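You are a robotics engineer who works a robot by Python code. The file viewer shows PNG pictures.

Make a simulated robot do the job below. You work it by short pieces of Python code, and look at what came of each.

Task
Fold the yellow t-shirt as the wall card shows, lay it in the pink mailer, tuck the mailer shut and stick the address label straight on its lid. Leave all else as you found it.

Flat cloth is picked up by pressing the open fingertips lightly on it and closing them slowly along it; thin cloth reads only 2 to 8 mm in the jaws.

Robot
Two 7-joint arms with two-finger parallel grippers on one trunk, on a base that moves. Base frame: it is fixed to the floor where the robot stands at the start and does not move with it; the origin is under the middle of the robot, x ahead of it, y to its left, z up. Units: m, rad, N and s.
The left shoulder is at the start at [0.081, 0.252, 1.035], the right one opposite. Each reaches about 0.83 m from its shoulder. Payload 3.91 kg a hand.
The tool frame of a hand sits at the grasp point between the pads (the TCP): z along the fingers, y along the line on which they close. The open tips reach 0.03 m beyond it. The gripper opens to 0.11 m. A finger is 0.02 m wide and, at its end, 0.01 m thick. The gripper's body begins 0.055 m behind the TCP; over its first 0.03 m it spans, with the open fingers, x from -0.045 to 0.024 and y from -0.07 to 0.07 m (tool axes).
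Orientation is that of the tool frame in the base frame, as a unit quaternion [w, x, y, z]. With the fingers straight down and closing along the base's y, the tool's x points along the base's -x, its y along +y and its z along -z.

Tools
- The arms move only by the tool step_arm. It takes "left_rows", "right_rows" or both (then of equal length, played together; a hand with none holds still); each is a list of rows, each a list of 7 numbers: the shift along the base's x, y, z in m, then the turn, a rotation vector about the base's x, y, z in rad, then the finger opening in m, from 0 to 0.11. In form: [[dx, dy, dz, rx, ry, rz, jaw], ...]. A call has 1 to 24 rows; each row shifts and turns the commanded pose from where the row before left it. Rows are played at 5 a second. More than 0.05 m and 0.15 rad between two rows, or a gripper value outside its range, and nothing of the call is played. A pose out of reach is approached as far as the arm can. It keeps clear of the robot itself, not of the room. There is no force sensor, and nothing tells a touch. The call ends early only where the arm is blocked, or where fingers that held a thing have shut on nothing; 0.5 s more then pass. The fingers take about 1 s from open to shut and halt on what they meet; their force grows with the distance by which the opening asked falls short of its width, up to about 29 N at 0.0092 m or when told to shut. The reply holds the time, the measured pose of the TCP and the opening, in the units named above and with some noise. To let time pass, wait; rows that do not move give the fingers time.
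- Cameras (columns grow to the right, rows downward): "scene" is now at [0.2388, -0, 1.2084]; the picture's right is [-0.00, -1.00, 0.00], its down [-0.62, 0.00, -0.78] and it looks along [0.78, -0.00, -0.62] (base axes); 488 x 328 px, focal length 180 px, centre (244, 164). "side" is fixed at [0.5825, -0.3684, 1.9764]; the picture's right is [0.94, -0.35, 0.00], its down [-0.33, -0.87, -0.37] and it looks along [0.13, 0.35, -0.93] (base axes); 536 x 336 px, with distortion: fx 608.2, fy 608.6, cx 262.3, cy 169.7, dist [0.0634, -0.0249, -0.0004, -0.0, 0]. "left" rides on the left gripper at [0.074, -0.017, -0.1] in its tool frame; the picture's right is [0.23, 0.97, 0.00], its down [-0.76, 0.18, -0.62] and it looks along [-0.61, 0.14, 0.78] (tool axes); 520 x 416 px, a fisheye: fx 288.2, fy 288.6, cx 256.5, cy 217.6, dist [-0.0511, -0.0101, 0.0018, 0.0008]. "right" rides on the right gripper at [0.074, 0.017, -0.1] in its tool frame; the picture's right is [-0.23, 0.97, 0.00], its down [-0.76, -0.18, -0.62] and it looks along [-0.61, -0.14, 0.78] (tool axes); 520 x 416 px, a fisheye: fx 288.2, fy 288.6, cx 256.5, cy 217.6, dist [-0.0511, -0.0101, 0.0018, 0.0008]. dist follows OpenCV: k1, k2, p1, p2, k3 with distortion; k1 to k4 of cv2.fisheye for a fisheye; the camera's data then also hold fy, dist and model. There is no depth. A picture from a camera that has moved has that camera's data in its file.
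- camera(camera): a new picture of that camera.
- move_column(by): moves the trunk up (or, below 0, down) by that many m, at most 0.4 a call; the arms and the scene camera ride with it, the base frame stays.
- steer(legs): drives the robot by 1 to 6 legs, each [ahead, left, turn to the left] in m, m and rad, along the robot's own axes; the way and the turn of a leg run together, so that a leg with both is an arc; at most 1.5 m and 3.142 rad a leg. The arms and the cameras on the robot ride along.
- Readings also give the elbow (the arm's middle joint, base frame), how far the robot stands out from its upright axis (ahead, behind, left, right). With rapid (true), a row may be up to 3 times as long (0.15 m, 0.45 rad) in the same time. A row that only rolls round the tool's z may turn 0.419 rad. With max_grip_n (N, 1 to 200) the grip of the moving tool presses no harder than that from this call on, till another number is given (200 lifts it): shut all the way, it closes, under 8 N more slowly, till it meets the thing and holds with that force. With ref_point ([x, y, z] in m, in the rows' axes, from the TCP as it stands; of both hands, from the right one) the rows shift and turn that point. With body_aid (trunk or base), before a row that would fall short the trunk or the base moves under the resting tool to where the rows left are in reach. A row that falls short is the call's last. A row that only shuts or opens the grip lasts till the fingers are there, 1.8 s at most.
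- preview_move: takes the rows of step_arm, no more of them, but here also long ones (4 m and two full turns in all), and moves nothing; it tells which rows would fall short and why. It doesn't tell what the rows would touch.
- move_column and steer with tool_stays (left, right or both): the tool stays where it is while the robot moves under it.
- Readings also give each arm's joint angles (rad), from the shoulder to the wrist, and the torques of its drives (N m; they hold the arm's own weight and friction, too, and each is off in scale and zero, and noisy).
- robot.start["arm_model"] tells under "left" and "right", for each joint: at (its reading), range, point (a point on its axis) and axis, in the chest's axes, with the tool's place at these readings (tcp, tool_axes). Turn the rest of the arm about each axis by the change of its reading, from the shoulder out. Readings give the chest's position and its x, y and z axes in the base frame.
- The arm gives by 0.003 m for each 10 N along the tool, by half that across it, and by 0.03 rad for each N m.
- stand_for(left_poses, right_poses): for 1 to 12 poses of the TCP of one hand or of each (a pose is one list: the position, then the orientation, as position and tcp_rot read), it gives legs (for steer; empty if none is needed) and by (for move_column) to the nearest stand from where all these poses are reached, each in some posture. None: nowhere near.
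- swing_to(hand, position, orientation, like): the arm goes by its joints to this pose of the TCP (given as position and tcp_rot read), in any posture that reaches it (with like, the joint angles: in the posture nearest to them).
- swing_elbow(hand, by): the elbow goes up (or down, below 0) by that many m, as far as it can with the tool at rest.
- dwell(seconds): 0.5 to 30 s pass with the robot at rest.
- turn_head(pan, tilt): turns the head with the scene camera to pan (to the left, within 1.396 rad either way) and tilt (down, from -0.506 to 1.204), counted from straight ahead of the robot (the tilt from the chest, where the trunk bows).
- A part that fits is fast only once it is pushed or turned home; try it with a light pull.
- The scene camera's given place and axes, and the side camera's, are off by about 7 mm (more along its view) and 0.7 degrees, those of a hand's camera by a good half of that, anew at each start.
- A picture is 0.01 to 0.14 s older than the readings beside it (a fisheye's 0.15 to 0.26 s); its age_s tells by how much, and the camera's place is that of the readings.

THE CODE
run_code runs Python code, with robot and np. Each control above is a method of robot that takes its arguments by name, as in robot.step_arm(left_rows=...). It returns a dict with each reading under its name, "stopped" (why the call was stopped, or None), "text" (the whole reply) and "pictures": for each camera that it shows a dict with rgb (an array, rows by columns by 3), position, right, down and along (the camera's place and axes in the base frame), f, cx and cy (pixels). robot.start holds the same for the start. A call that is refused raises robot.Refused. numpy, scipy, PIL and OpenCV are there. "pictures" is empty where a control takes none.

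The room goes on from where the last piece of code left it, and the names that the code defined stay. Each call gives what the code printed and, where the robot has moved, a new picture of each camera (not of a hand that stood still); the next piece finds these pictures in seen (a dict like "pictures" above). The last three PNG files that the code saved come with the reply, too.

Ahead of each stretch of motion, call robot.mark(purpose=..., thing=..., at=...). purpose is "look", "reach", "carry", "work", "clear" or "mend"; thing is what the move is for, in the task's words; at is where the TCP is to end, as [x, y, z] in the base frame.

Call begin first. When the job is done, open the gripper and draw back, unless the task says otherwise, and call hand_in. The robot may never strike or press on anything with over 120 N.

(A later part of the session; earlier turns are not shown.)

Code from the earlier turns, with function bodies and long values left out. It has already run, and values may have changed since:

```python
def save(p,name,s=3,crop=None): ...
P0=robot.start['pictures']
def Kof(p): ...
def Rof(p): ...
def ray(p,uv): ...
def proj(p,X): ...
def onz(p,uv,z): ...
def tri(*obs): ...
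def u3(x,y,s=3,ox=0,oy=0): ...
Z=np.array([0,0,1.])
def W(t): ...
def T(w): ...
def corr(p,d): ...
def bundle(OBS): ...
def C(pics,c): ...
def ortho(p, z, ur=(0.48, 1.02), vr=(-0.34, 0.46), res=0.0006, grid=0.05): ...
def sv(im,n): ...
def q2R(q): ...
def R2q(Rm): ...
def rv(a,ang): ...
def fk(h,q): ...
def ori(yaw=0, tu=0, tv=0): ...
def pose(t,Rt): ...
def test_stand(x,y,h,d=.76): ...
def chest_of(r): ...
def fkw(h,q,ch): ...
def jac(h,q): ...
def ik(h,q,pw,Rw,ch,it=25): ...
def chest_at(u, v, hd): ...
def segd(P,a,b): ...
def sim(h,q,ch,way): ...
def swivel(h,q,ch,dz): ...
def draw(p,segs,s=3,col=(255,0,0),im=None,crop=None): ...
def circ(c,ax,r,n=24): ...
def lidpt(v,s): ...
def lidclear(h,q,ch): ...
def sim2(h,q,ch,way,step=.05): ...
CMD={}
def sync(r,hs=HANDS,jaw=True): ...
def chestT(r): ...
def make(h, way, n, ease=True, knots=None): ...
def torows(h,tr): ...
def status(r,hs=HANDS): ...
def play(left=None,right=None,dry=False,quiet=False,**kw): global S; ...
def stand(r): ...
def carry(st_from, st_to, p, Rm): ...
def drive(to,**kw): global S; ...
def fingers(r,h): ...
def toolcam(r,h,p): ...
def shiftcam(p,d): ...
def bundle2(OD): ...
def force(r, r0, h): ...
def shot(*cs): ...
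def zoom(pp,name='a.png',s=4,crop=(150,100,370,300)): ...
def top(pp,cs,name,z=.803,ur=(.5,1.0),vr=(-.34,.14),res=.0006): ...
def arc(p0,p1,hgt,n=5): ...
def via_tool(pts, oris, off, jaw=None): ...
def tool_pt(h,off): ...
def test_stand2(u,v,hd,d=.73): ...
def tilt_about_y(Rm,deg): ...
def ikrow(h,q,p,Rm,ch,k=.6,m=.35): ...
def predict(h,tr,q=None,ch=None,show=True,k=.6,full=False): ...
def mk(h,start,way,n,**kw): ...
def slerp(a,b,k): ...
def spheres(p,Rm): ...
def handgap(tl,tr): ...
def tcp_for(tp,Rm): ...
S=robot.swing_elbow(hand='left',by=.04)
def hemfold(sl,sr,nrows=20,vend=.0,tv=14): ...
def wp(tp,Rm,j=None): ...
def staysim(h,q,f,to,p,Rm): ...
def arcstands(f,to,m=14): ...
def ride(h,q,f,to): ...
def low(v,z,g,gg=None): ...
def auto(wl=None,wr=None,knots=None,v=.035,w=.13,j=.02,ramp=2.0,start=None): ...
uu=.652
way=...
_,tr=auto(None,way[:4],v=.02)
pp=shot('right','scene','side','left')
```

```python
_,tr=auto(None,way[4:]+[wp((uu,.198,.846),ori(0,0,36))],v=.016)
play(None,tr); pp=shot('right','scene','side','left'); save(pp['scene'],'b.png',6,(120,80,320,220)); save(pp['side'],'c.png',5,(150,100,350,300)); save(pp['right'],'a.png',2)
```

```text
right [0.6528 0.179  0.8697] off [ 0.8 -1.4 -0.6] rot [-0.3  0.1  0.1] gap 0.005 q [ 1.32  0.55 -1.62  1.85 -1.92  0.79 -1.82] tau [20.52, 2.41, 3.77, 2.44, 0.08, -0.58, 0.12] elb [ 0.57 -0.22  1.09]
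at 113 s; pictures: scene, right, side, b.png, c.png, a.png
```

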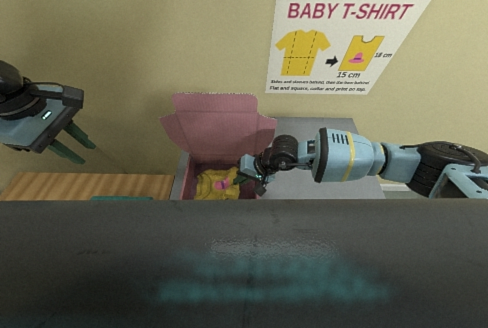

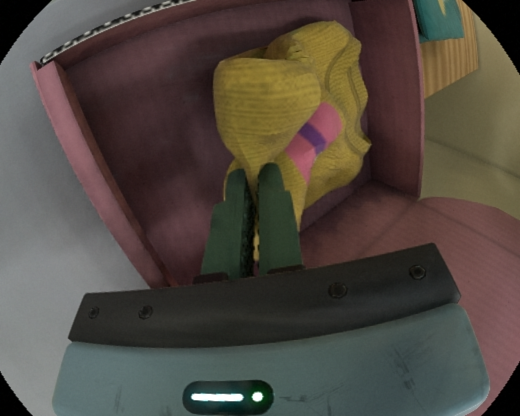

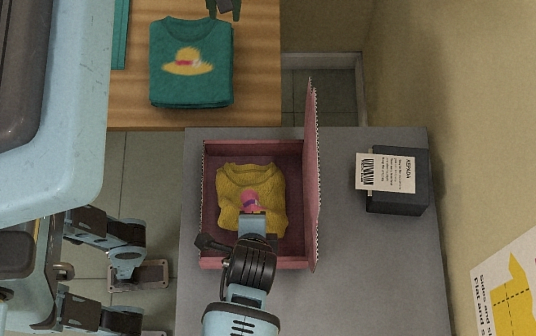

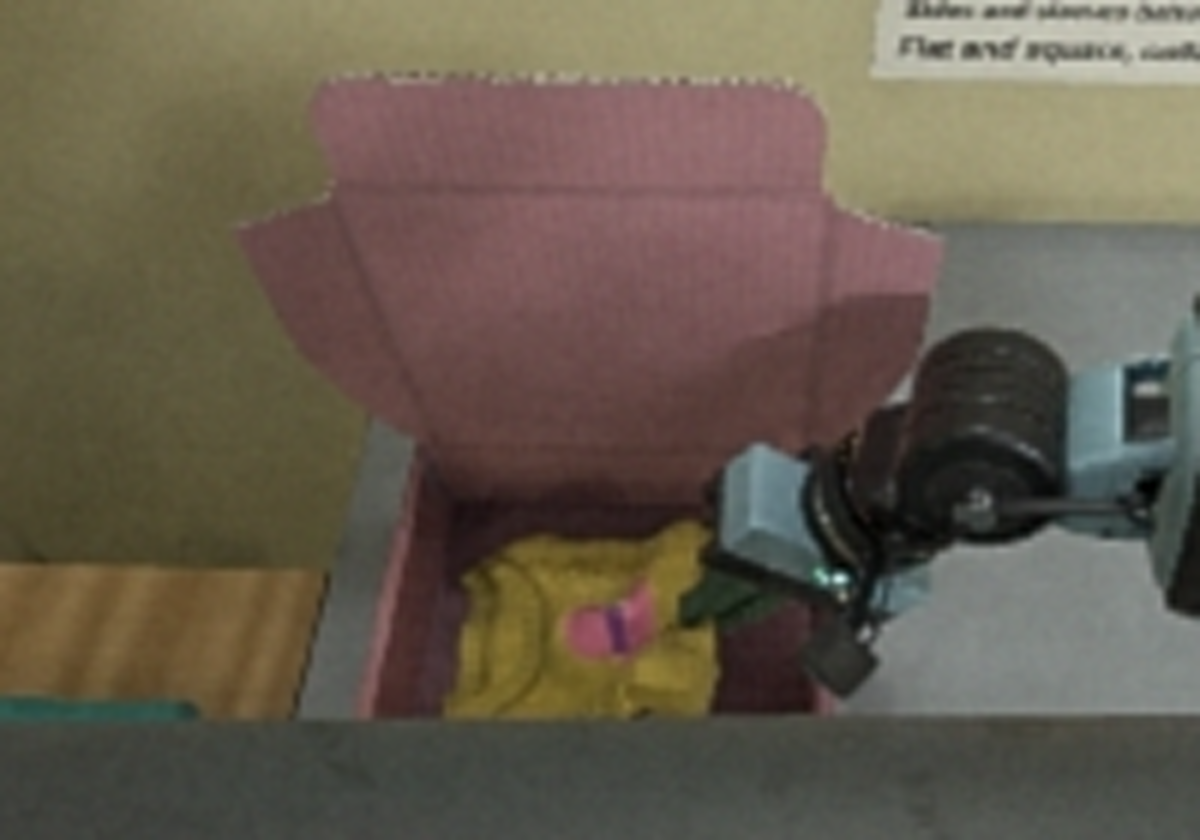

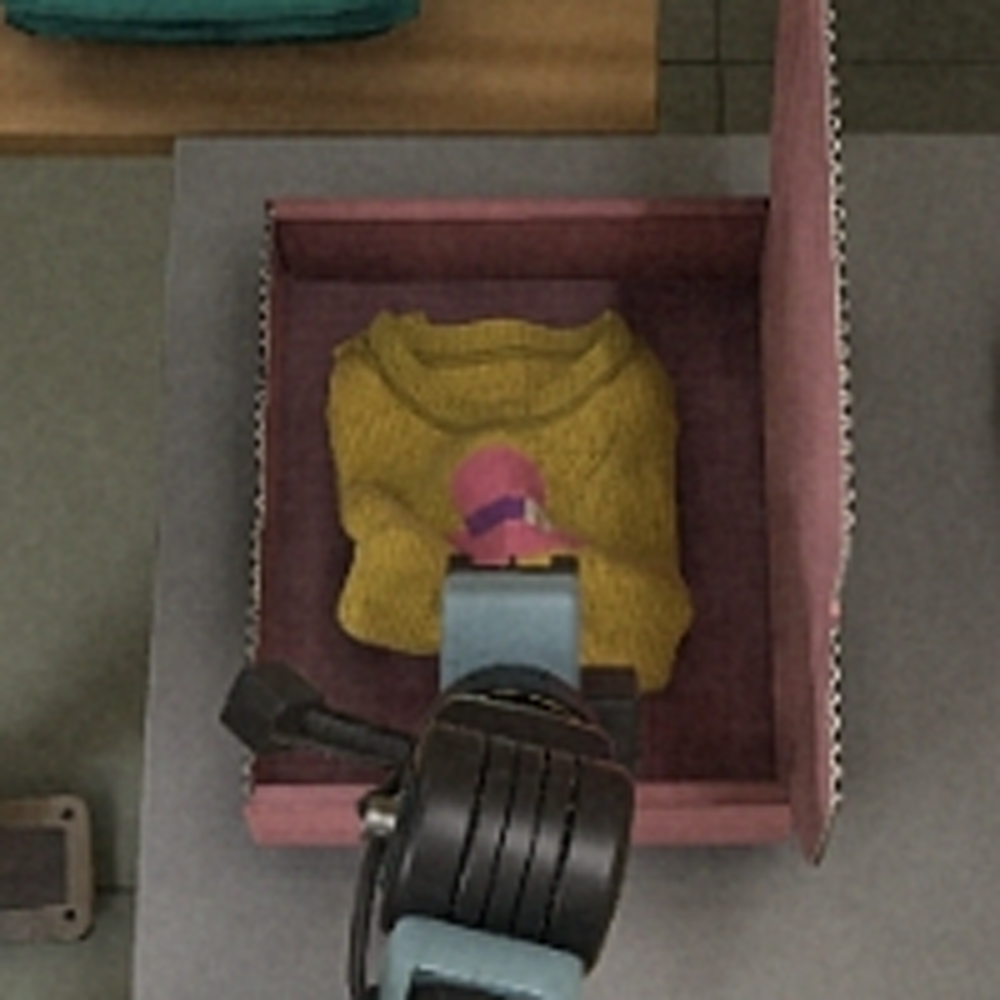

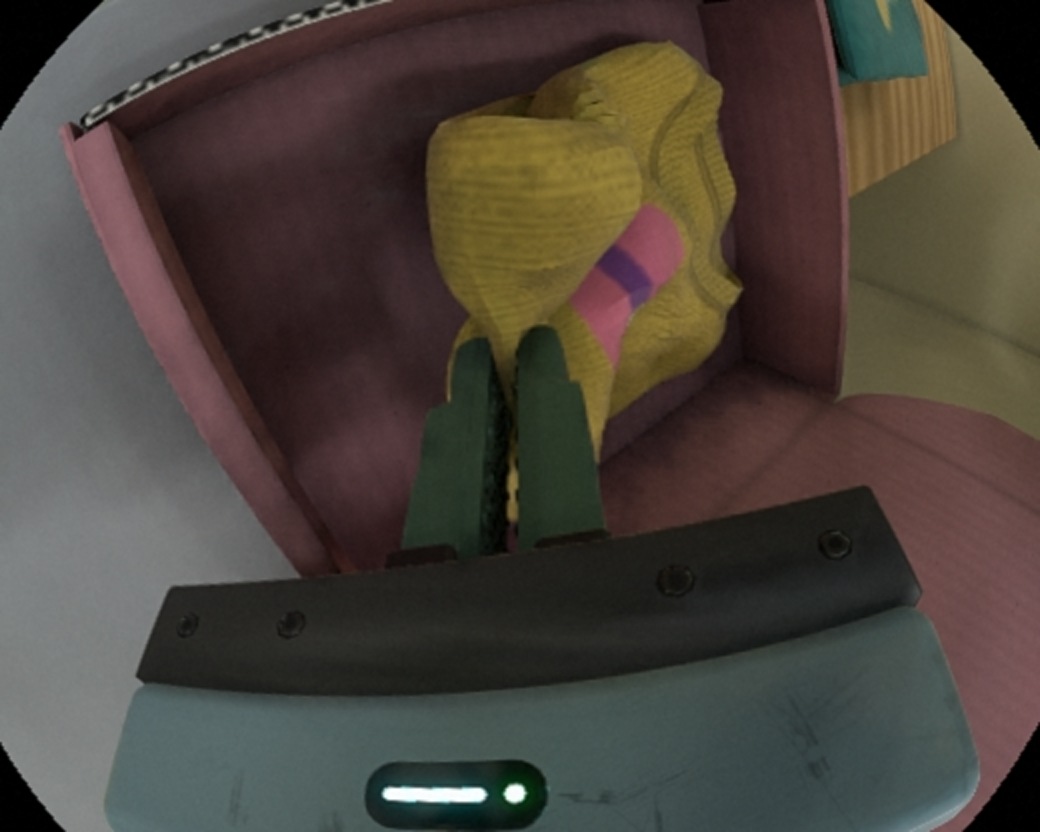

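```python
Rm=ori(0,0,34); ya=Rm[:,1]; za=Rm[:,2]; t0_=np.array([.654,.187,.828])
_,tr=auto(None,[wp(t0_,Rm)],v=.008)
CMD_=tr[-1]
tr+=mk('right',tr[-1],[wp(t0_+ya*.011,Rm,.027)],3,ease=False)
tr+=auto(None,[wp(t0_+ya*.011-za*.045+Z*.004,Rm),wp((.654,.185,.90),ori(0,0,20))],v=.02,start={'right':tr[-1]})[1]
predict('right',tr,k=1); print(len(tr))
robot.mark(purpose='clear',thing='folded yellow t-shirt',at=list(W([.654,.175,.93])))
play(None,tr); pp=shot('right','scene','side'); save(pp['scene'],'b.png',6,(120,80,320,220)); save(pp['side'],'c.png',5,(150,100,350,300)); save(pp['right'],'a.png',2)
```

```text
right q [ 1.53  0.46 -1.63  1.91 -1.86  1.14 -1.63] err 0.0001 margin 0.56 lid 0.051 step 0.13 elbow [ 0.61 -0.19  1.14]
15
right [0.6544 0.1738 0.9283] off [ 0.4 -0.9  0.1] rot [-0.2 -0.1 -0. ] gap 0.027 q [ 1.52  0.46 -1.62  1.92 -1.86  1.15 -1.64] tau [21.25, 3.17, 3.97, 1.45, -0.07, -0.34, 0.14] elb [ 0.61 -0.19  1.14]
at 116 s; pictures: scene, right, side, b.png, c.png, a.png
```

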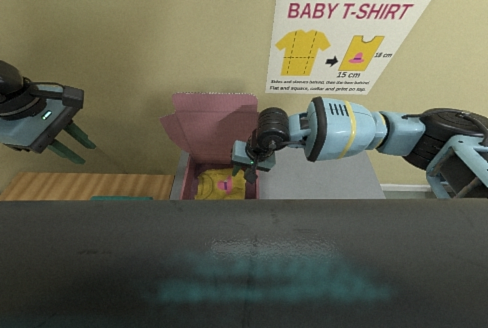

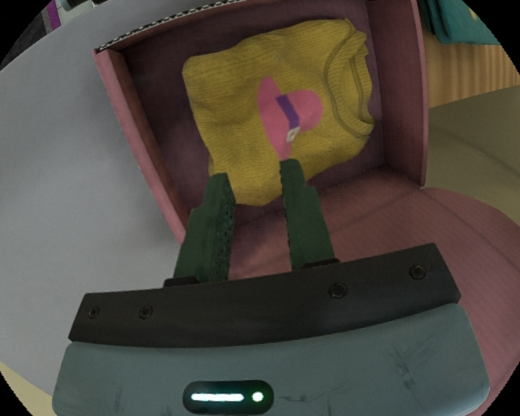

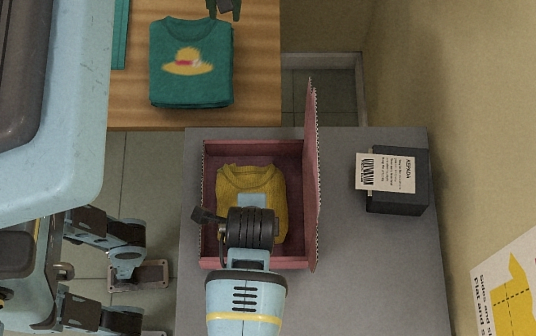

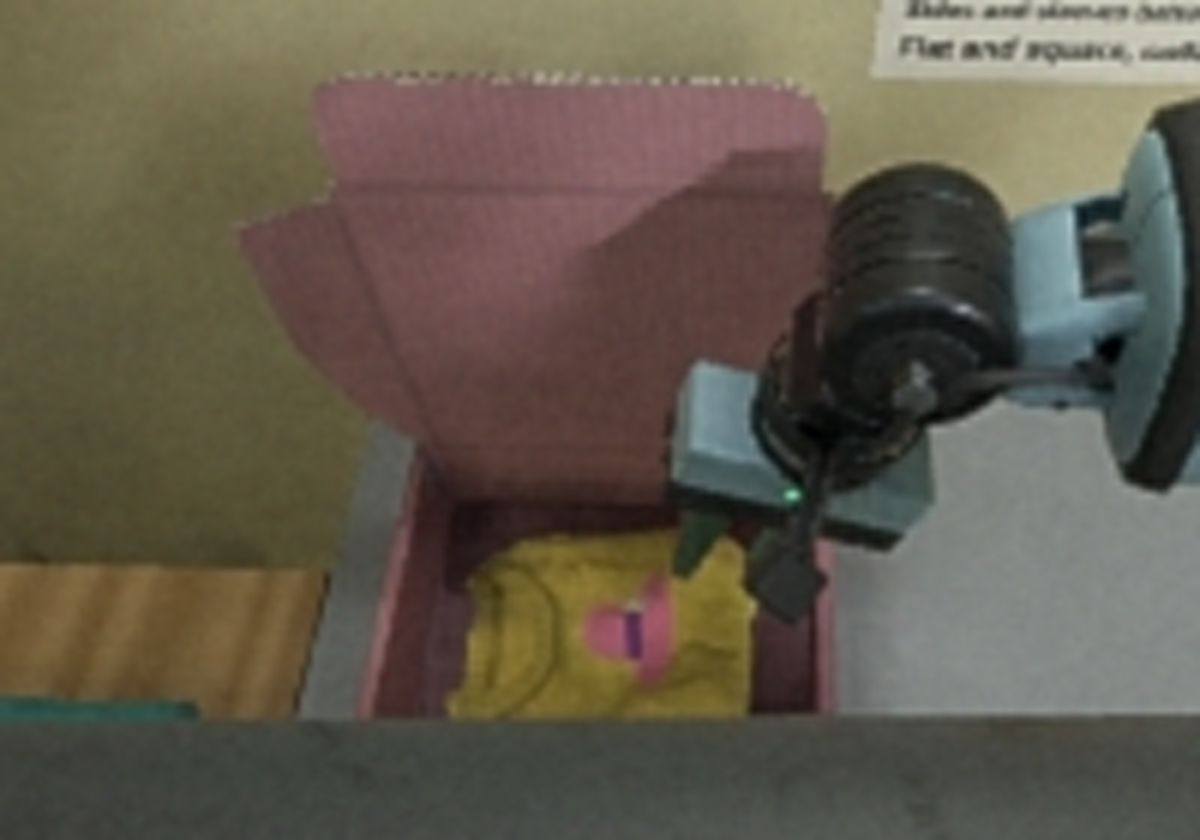

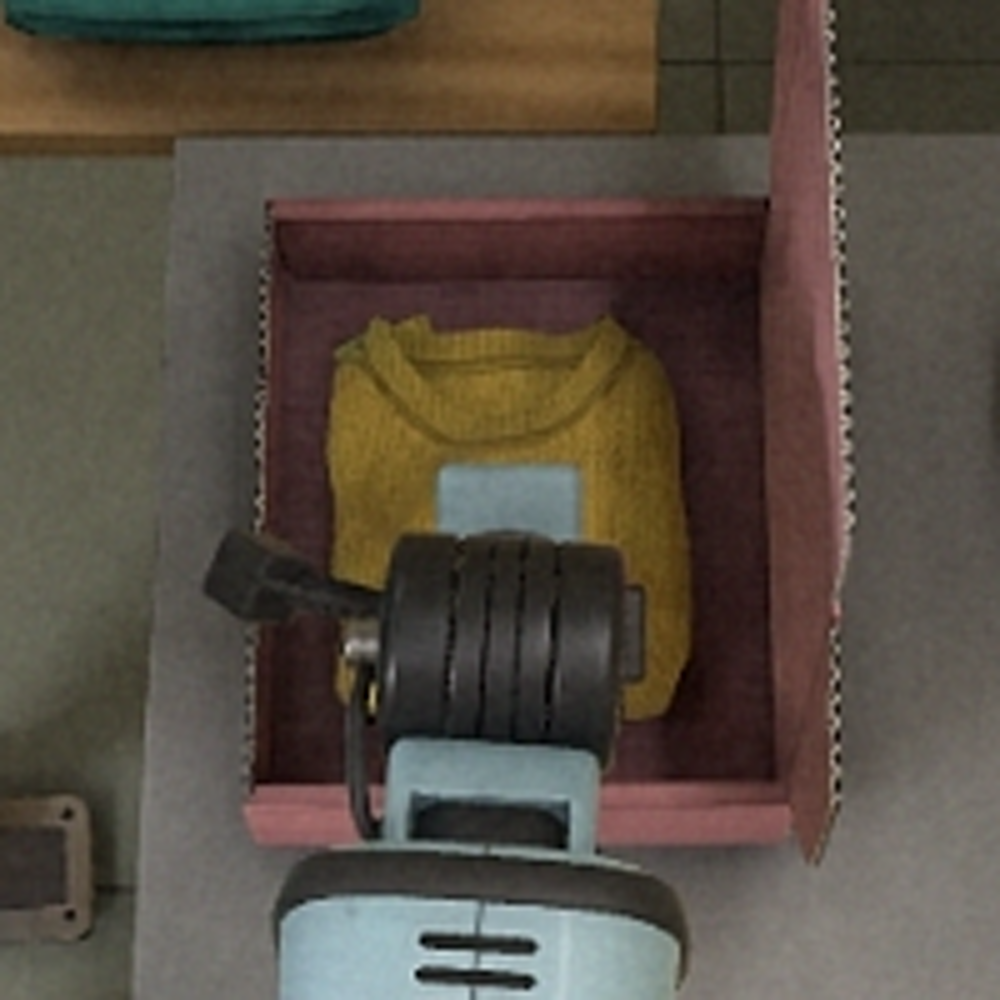

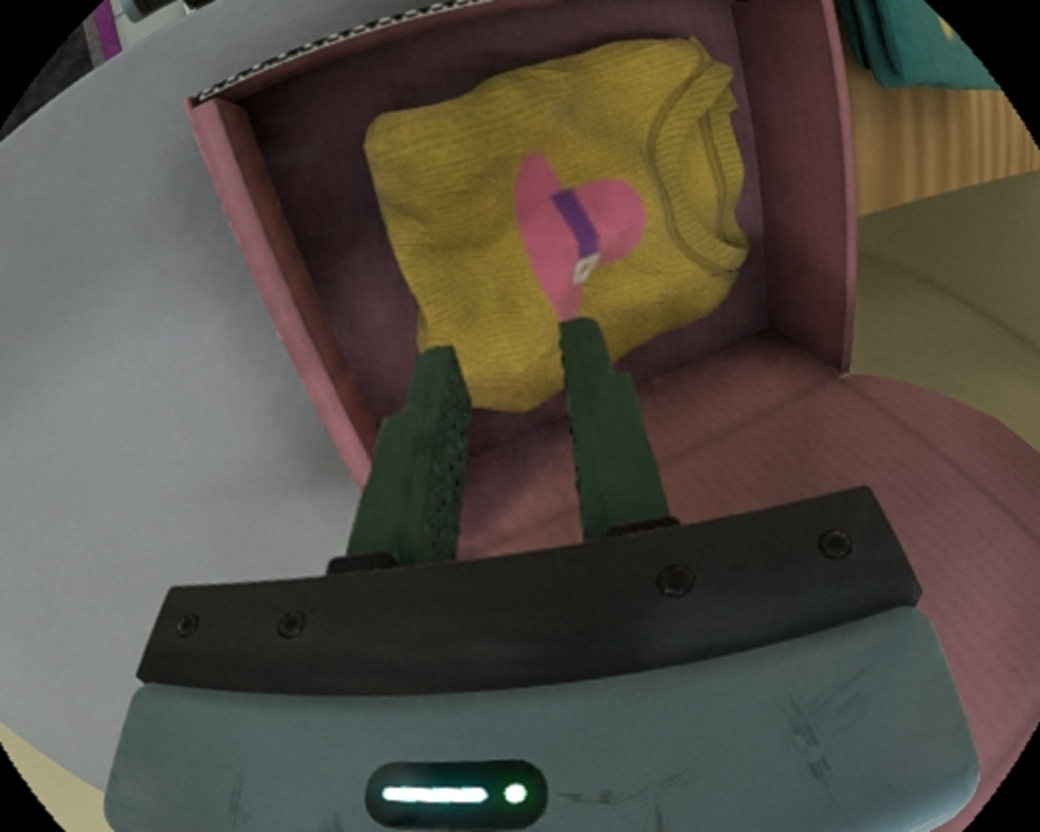

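```python
print(S['time_s']); status(S)
P10=dict(pp)
R_,D_,S_=C(pp,'right'),C(pp,'side'),C(pp,'scene')
u2=lambda x,y:u3(x,y,2); us=lambda x,y:u3(x,y,5,150,100); uc=lambda x,y:u3(x,y,6,120,80)
for nme,obs in [('collar tip far',[(R_,u2(749,243)),(D_,us(610,316)),(S_,uc(465,572))]),('collar tip near',[(R_,u2(693,38)),(D_,us(375,317))]),
  ('neck low',[(R_,u2(655,165)),(D_,us(485,443)),(S_,uc(556,640))]),('band far',[(R_,u2(587,255)),(S_,uc(632,613))]),('band near',[(R_,u2(565,190)),(S_,uc(635,660))]),
  ('fold near corner',[(R_,u2(370,125)),(D_,us(345,712))]),('fold far corner',[(R_,u2(490,408)),(D_,us(655,717))])]:
    X,e=tri(*obs); print(nme,T(X),e)
sv(np.hstack([ortho(c,.82,(.53,.78),(.11,.39),.0005) for c in(R_,D_,S_)]),'a.png')
```

```text
116.4
left [0.6006 0.5192 1.0999] off [ 0.6 -0.8 -0.1] rot [ 0.3  0.2 -0.4] gap 0.0298 q [ 2.18  1.31 -1.77  2.24 -1.41  1.64 -0.78] tau [9.45, -4.2, 7.01, -2.55, 0.19, -0.23, -0.08] elb [0.38 0.74 1.27]
right [0.6544 0.1738 0.9283] off [ 0.4 -0.9  0.1] rot [-0.2 -0.1 -0. ] gap 0.027 q [ 1.52  0.46 -1.62  1.92 -1.86  1.15 -1.64] tau [21.25, 3.17, 3.97, 1.45, -0.07, -0.34, 0.14] elb [ 0.61 -0.19  1.14]
collar tip far [0.6904 0.3457 0.8086] [array([2.9, 0.9]), array([ 1.1, -0.2]), array([0.7, 1.1])]
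collar tip near [0.5811 0.3741 0.7391] [array([-0.3,  3.1]), array([-1.9, -0.5])]
neck low [0.637  0.2814 0.8276] [array([4.2, 5.7]), array([-0.3,  0.2]), array([0.3, 1.5])]
band far [0.6633 0.2417 0.8235] [array([-0., -0.]), array([-0., -0.])]
band near [0.6327 0.2371 0.8256] [array([-0.1, -0.1]), array([-0., -0.])]
fold near corner [0.5856 0.1731 0.8197] [array([-1.2, -0.9]), array([ 0.5, -0.3])]
fold far corner [0.7071 0.1754 0.8334] [array([-9.5,  0.7]), array([ 0.8, -4. ])]
at 116 s; pictures: a.png
```

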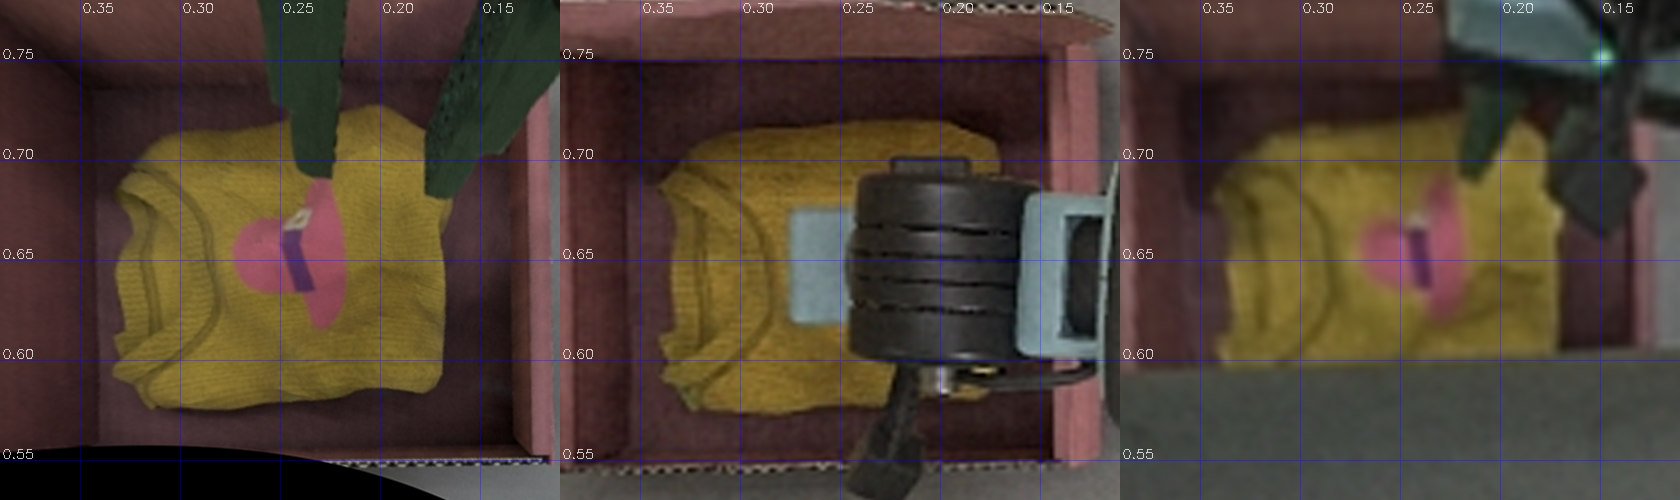

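```python
robot.mark(purpose='work',thing='folded yellow t-shirt',at=list(W([.651,.188,.843])))
Rm=ori(-90)
_,tr=auto(None,[wp((.652,.19,.895),ori(-55,0,6),.07),wp((.651,.188,.868),Rm,.088)],w=.135,ramp=1.5)
tr+=auto(None,[wp((.651,.188,.813),Rm)],v=.016,start={'right':tr[-1]})[1]
print(len(tr)); predict('right',tr,k=1); r0=S
r1=play(None,tr); pp=shot('right','scene','side'); save(pp['scene'],'b.png',6,(120,80,320,220)); save(pp['right'],'a.png',2)
```

```text
20
right q [ 1.36  0.21 -1.64  1.63 -2.03  1.45 -0.07] err 0.0000 margin 0.47 lid 0.023 step 0.14 elbow [ 0.6  -0.11  1.08]
right [0.6515 0.1872 0.8432] off [ 0.5 -0.8  0.2] rot [-0.  0.  0.] gap 0.0878 q [ 1.38  0.21 -1.65  1.63 -2.02  1.44 -0.06] tau [20.65, 1.58, 3.57, 2.23, -0.02, -0.05, 0.08] elb [ 0.61 -0.11  1.09]
at 123 s; pictures: scene, right, side, b.png, a.png
```

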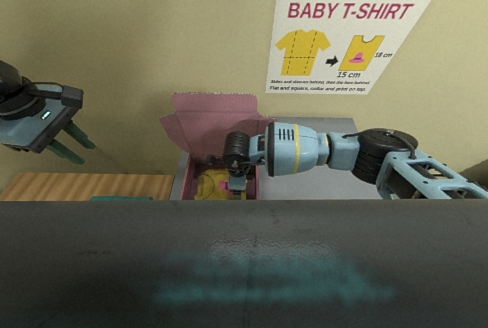

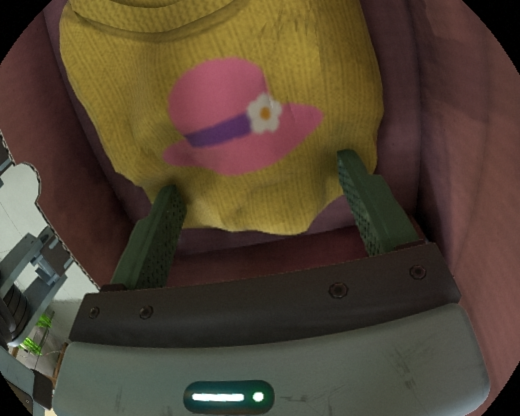

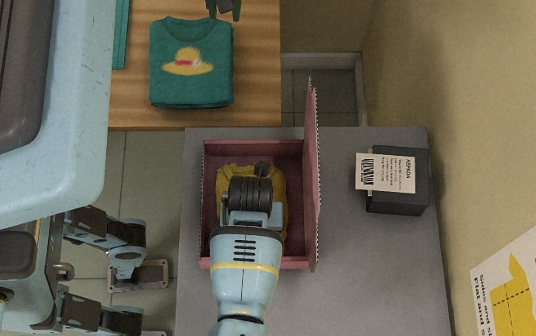

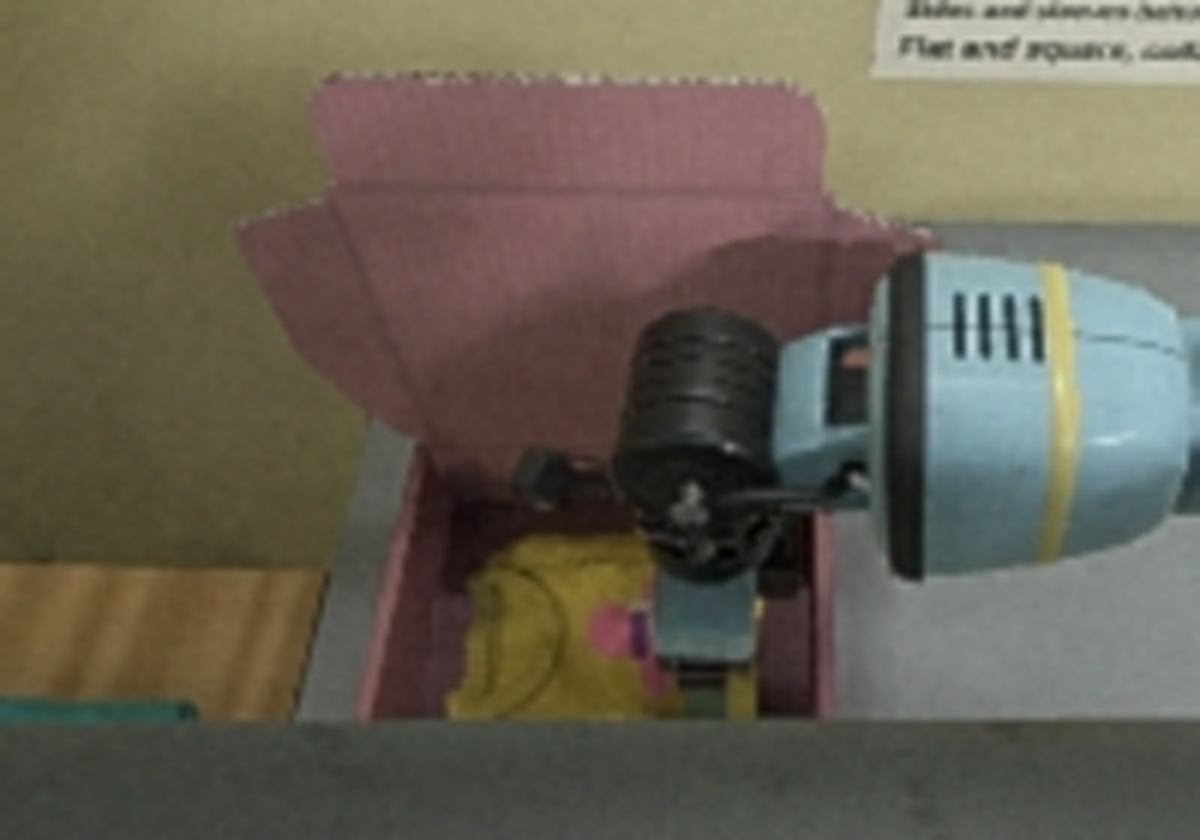

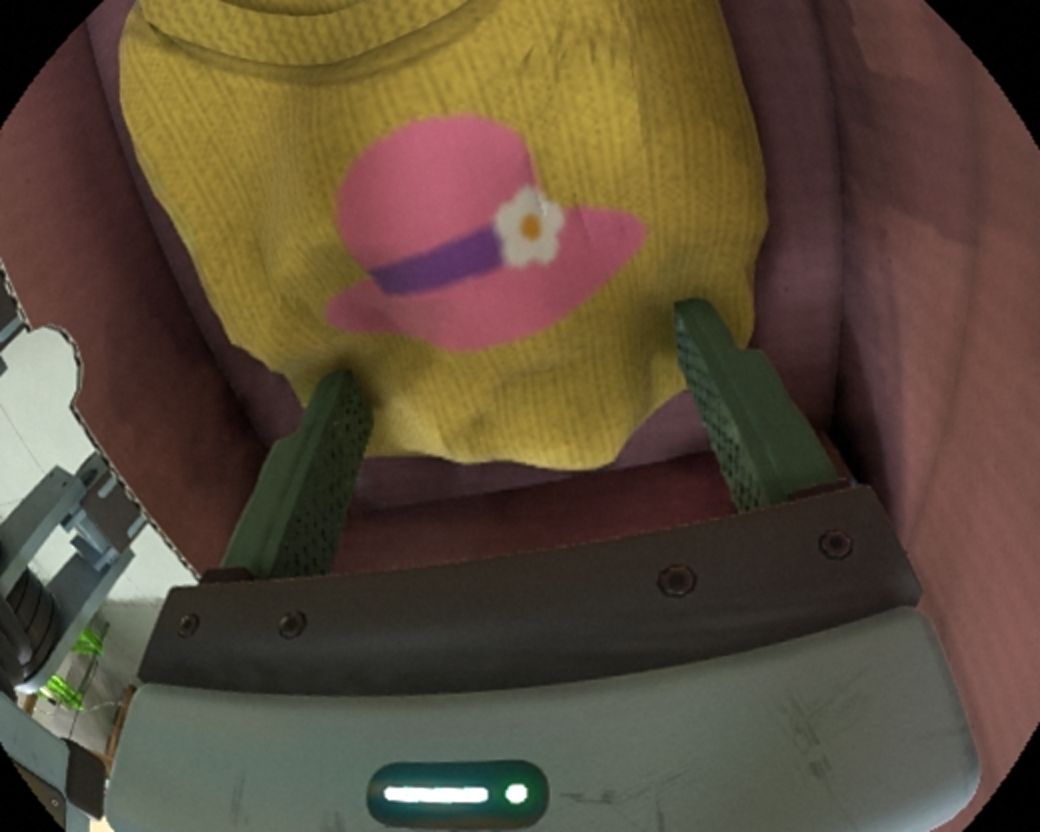

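```python
P11=dict(pp)
save(P10['scene'],'a.png',10,(150,80,290,200)); save(P0['side'],'b.png',6,(270,60,450,290)); save(P0['scene'],'c.png',8,(180,45,320,210))
```

```text
at 123 s; pictures: a.png, b.png, c.png
```

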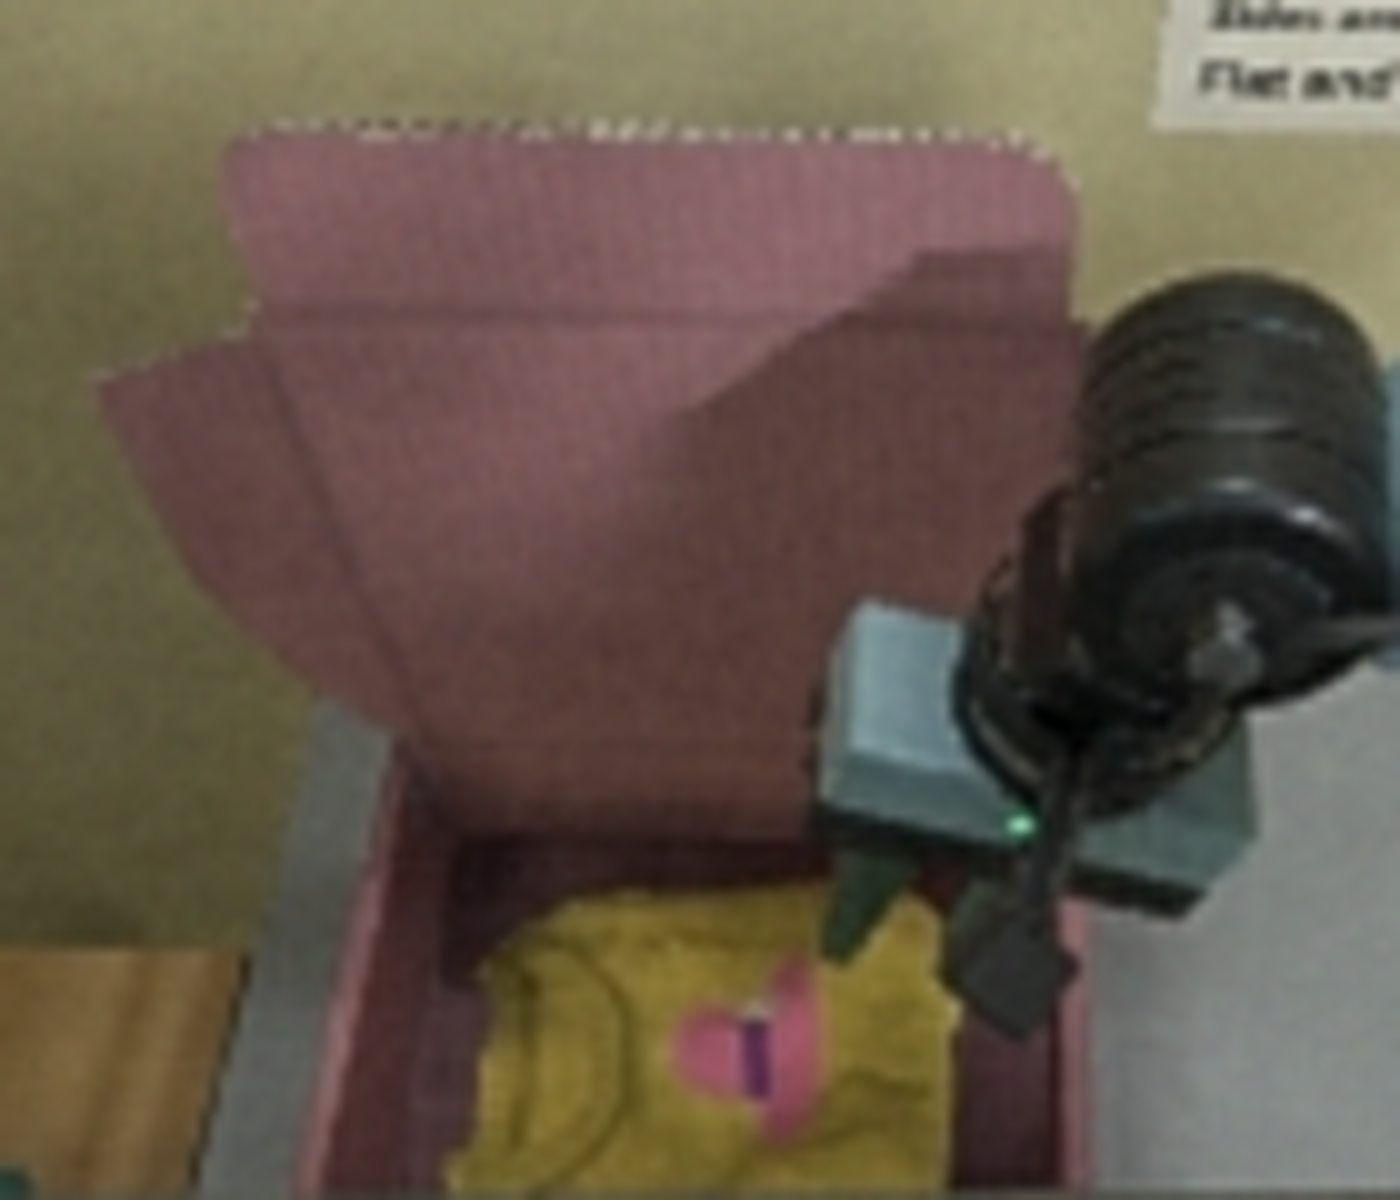

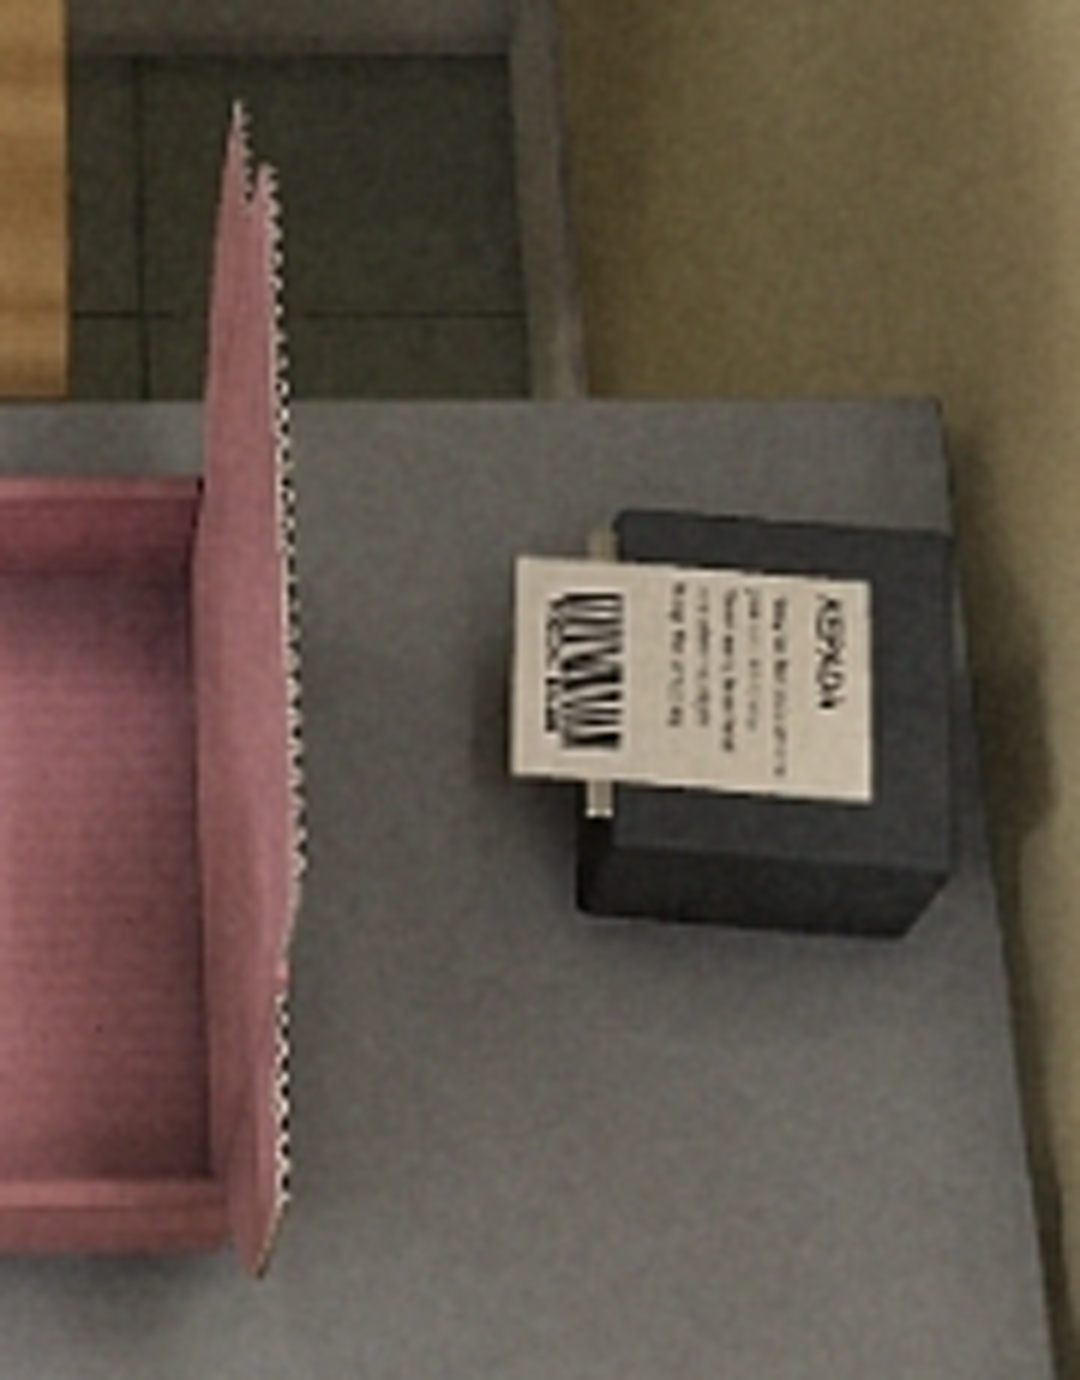

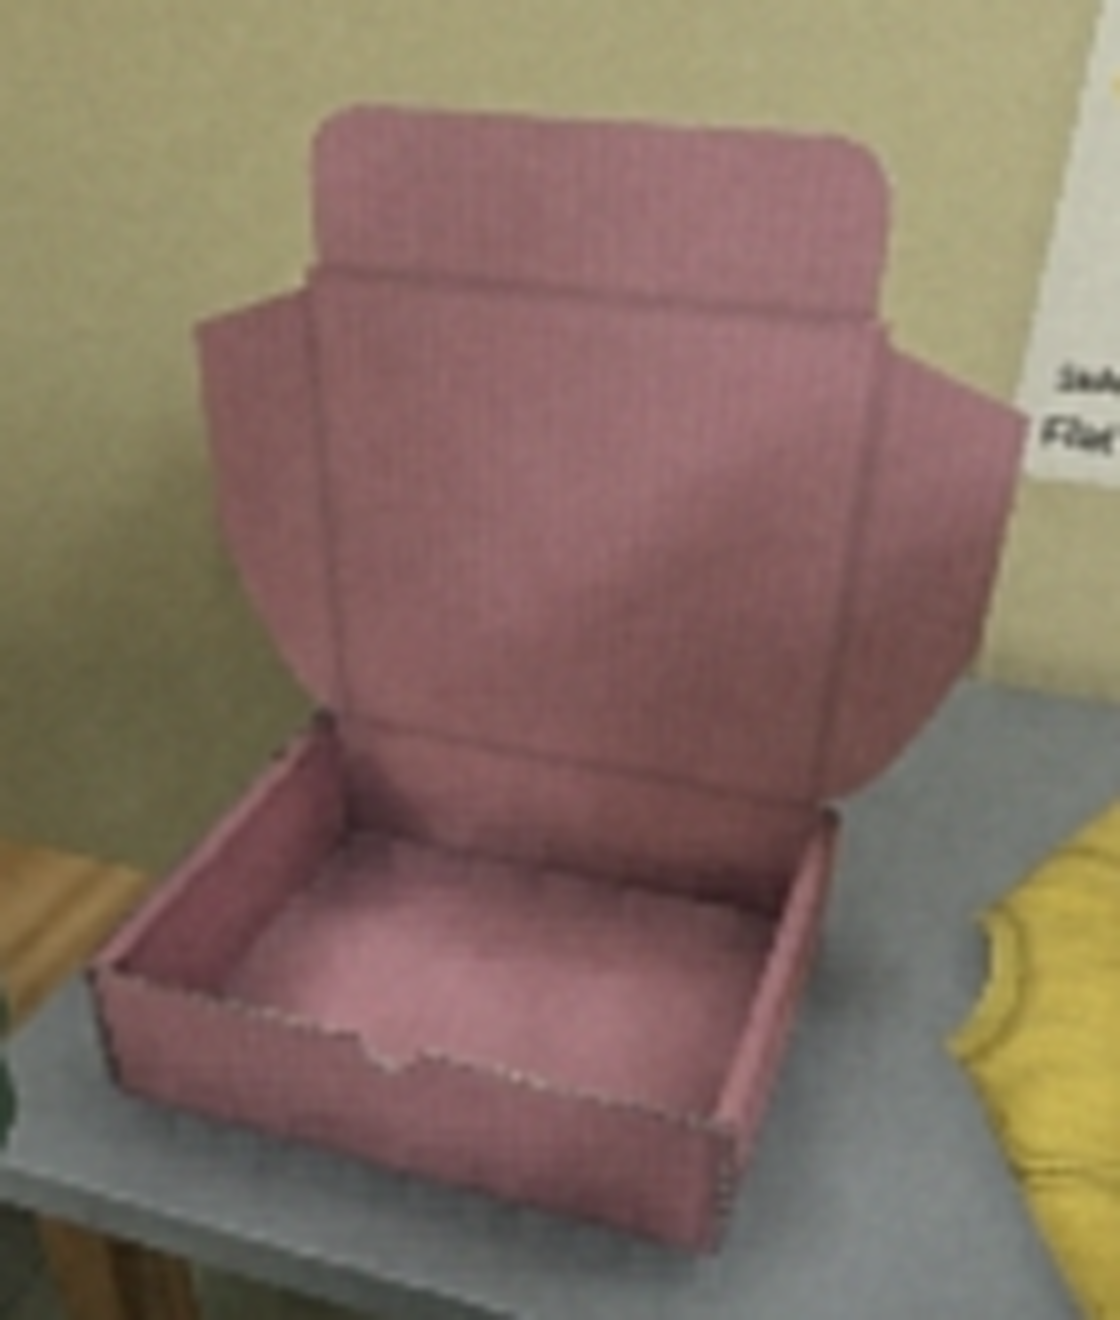

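```python
P12=shot('scene','side','left','right')
save(P12['side'],'a.png',3)
save(P12['scene'],'b.png',3)
save(P12['right'],'c.png',2)
status(S)
```

```text
left [0.6005 0.5191 1.1   ] off [ 0.5 -0.9  0. ] rot [ 0.2  0.1 -0.4] gap 0.0298 q [ 2.18  1.31 -1.77  2.24 -1.4   1.64 -0.78] tau [9.36, -4.56, 7.21, -2.62, 0.14, -0.18, -0.09] elb [0.38 0.74 1.27]
right [0.6515 0.1872 0.8432] off [ 0.5 -0.8  0.2] rot [-0.  0.  0.] gap 0.0878 q [ 1.38  0.21 -1.65  1.63 -2.02  1.44 -0.06] tau [20.65, 1.58, 3.57, 2.23, -0.02, -0.05, 0.08] elb [ 0.61 -0.11  1.09]
at 129 s; pictures: a.png, b.png, c.png
```

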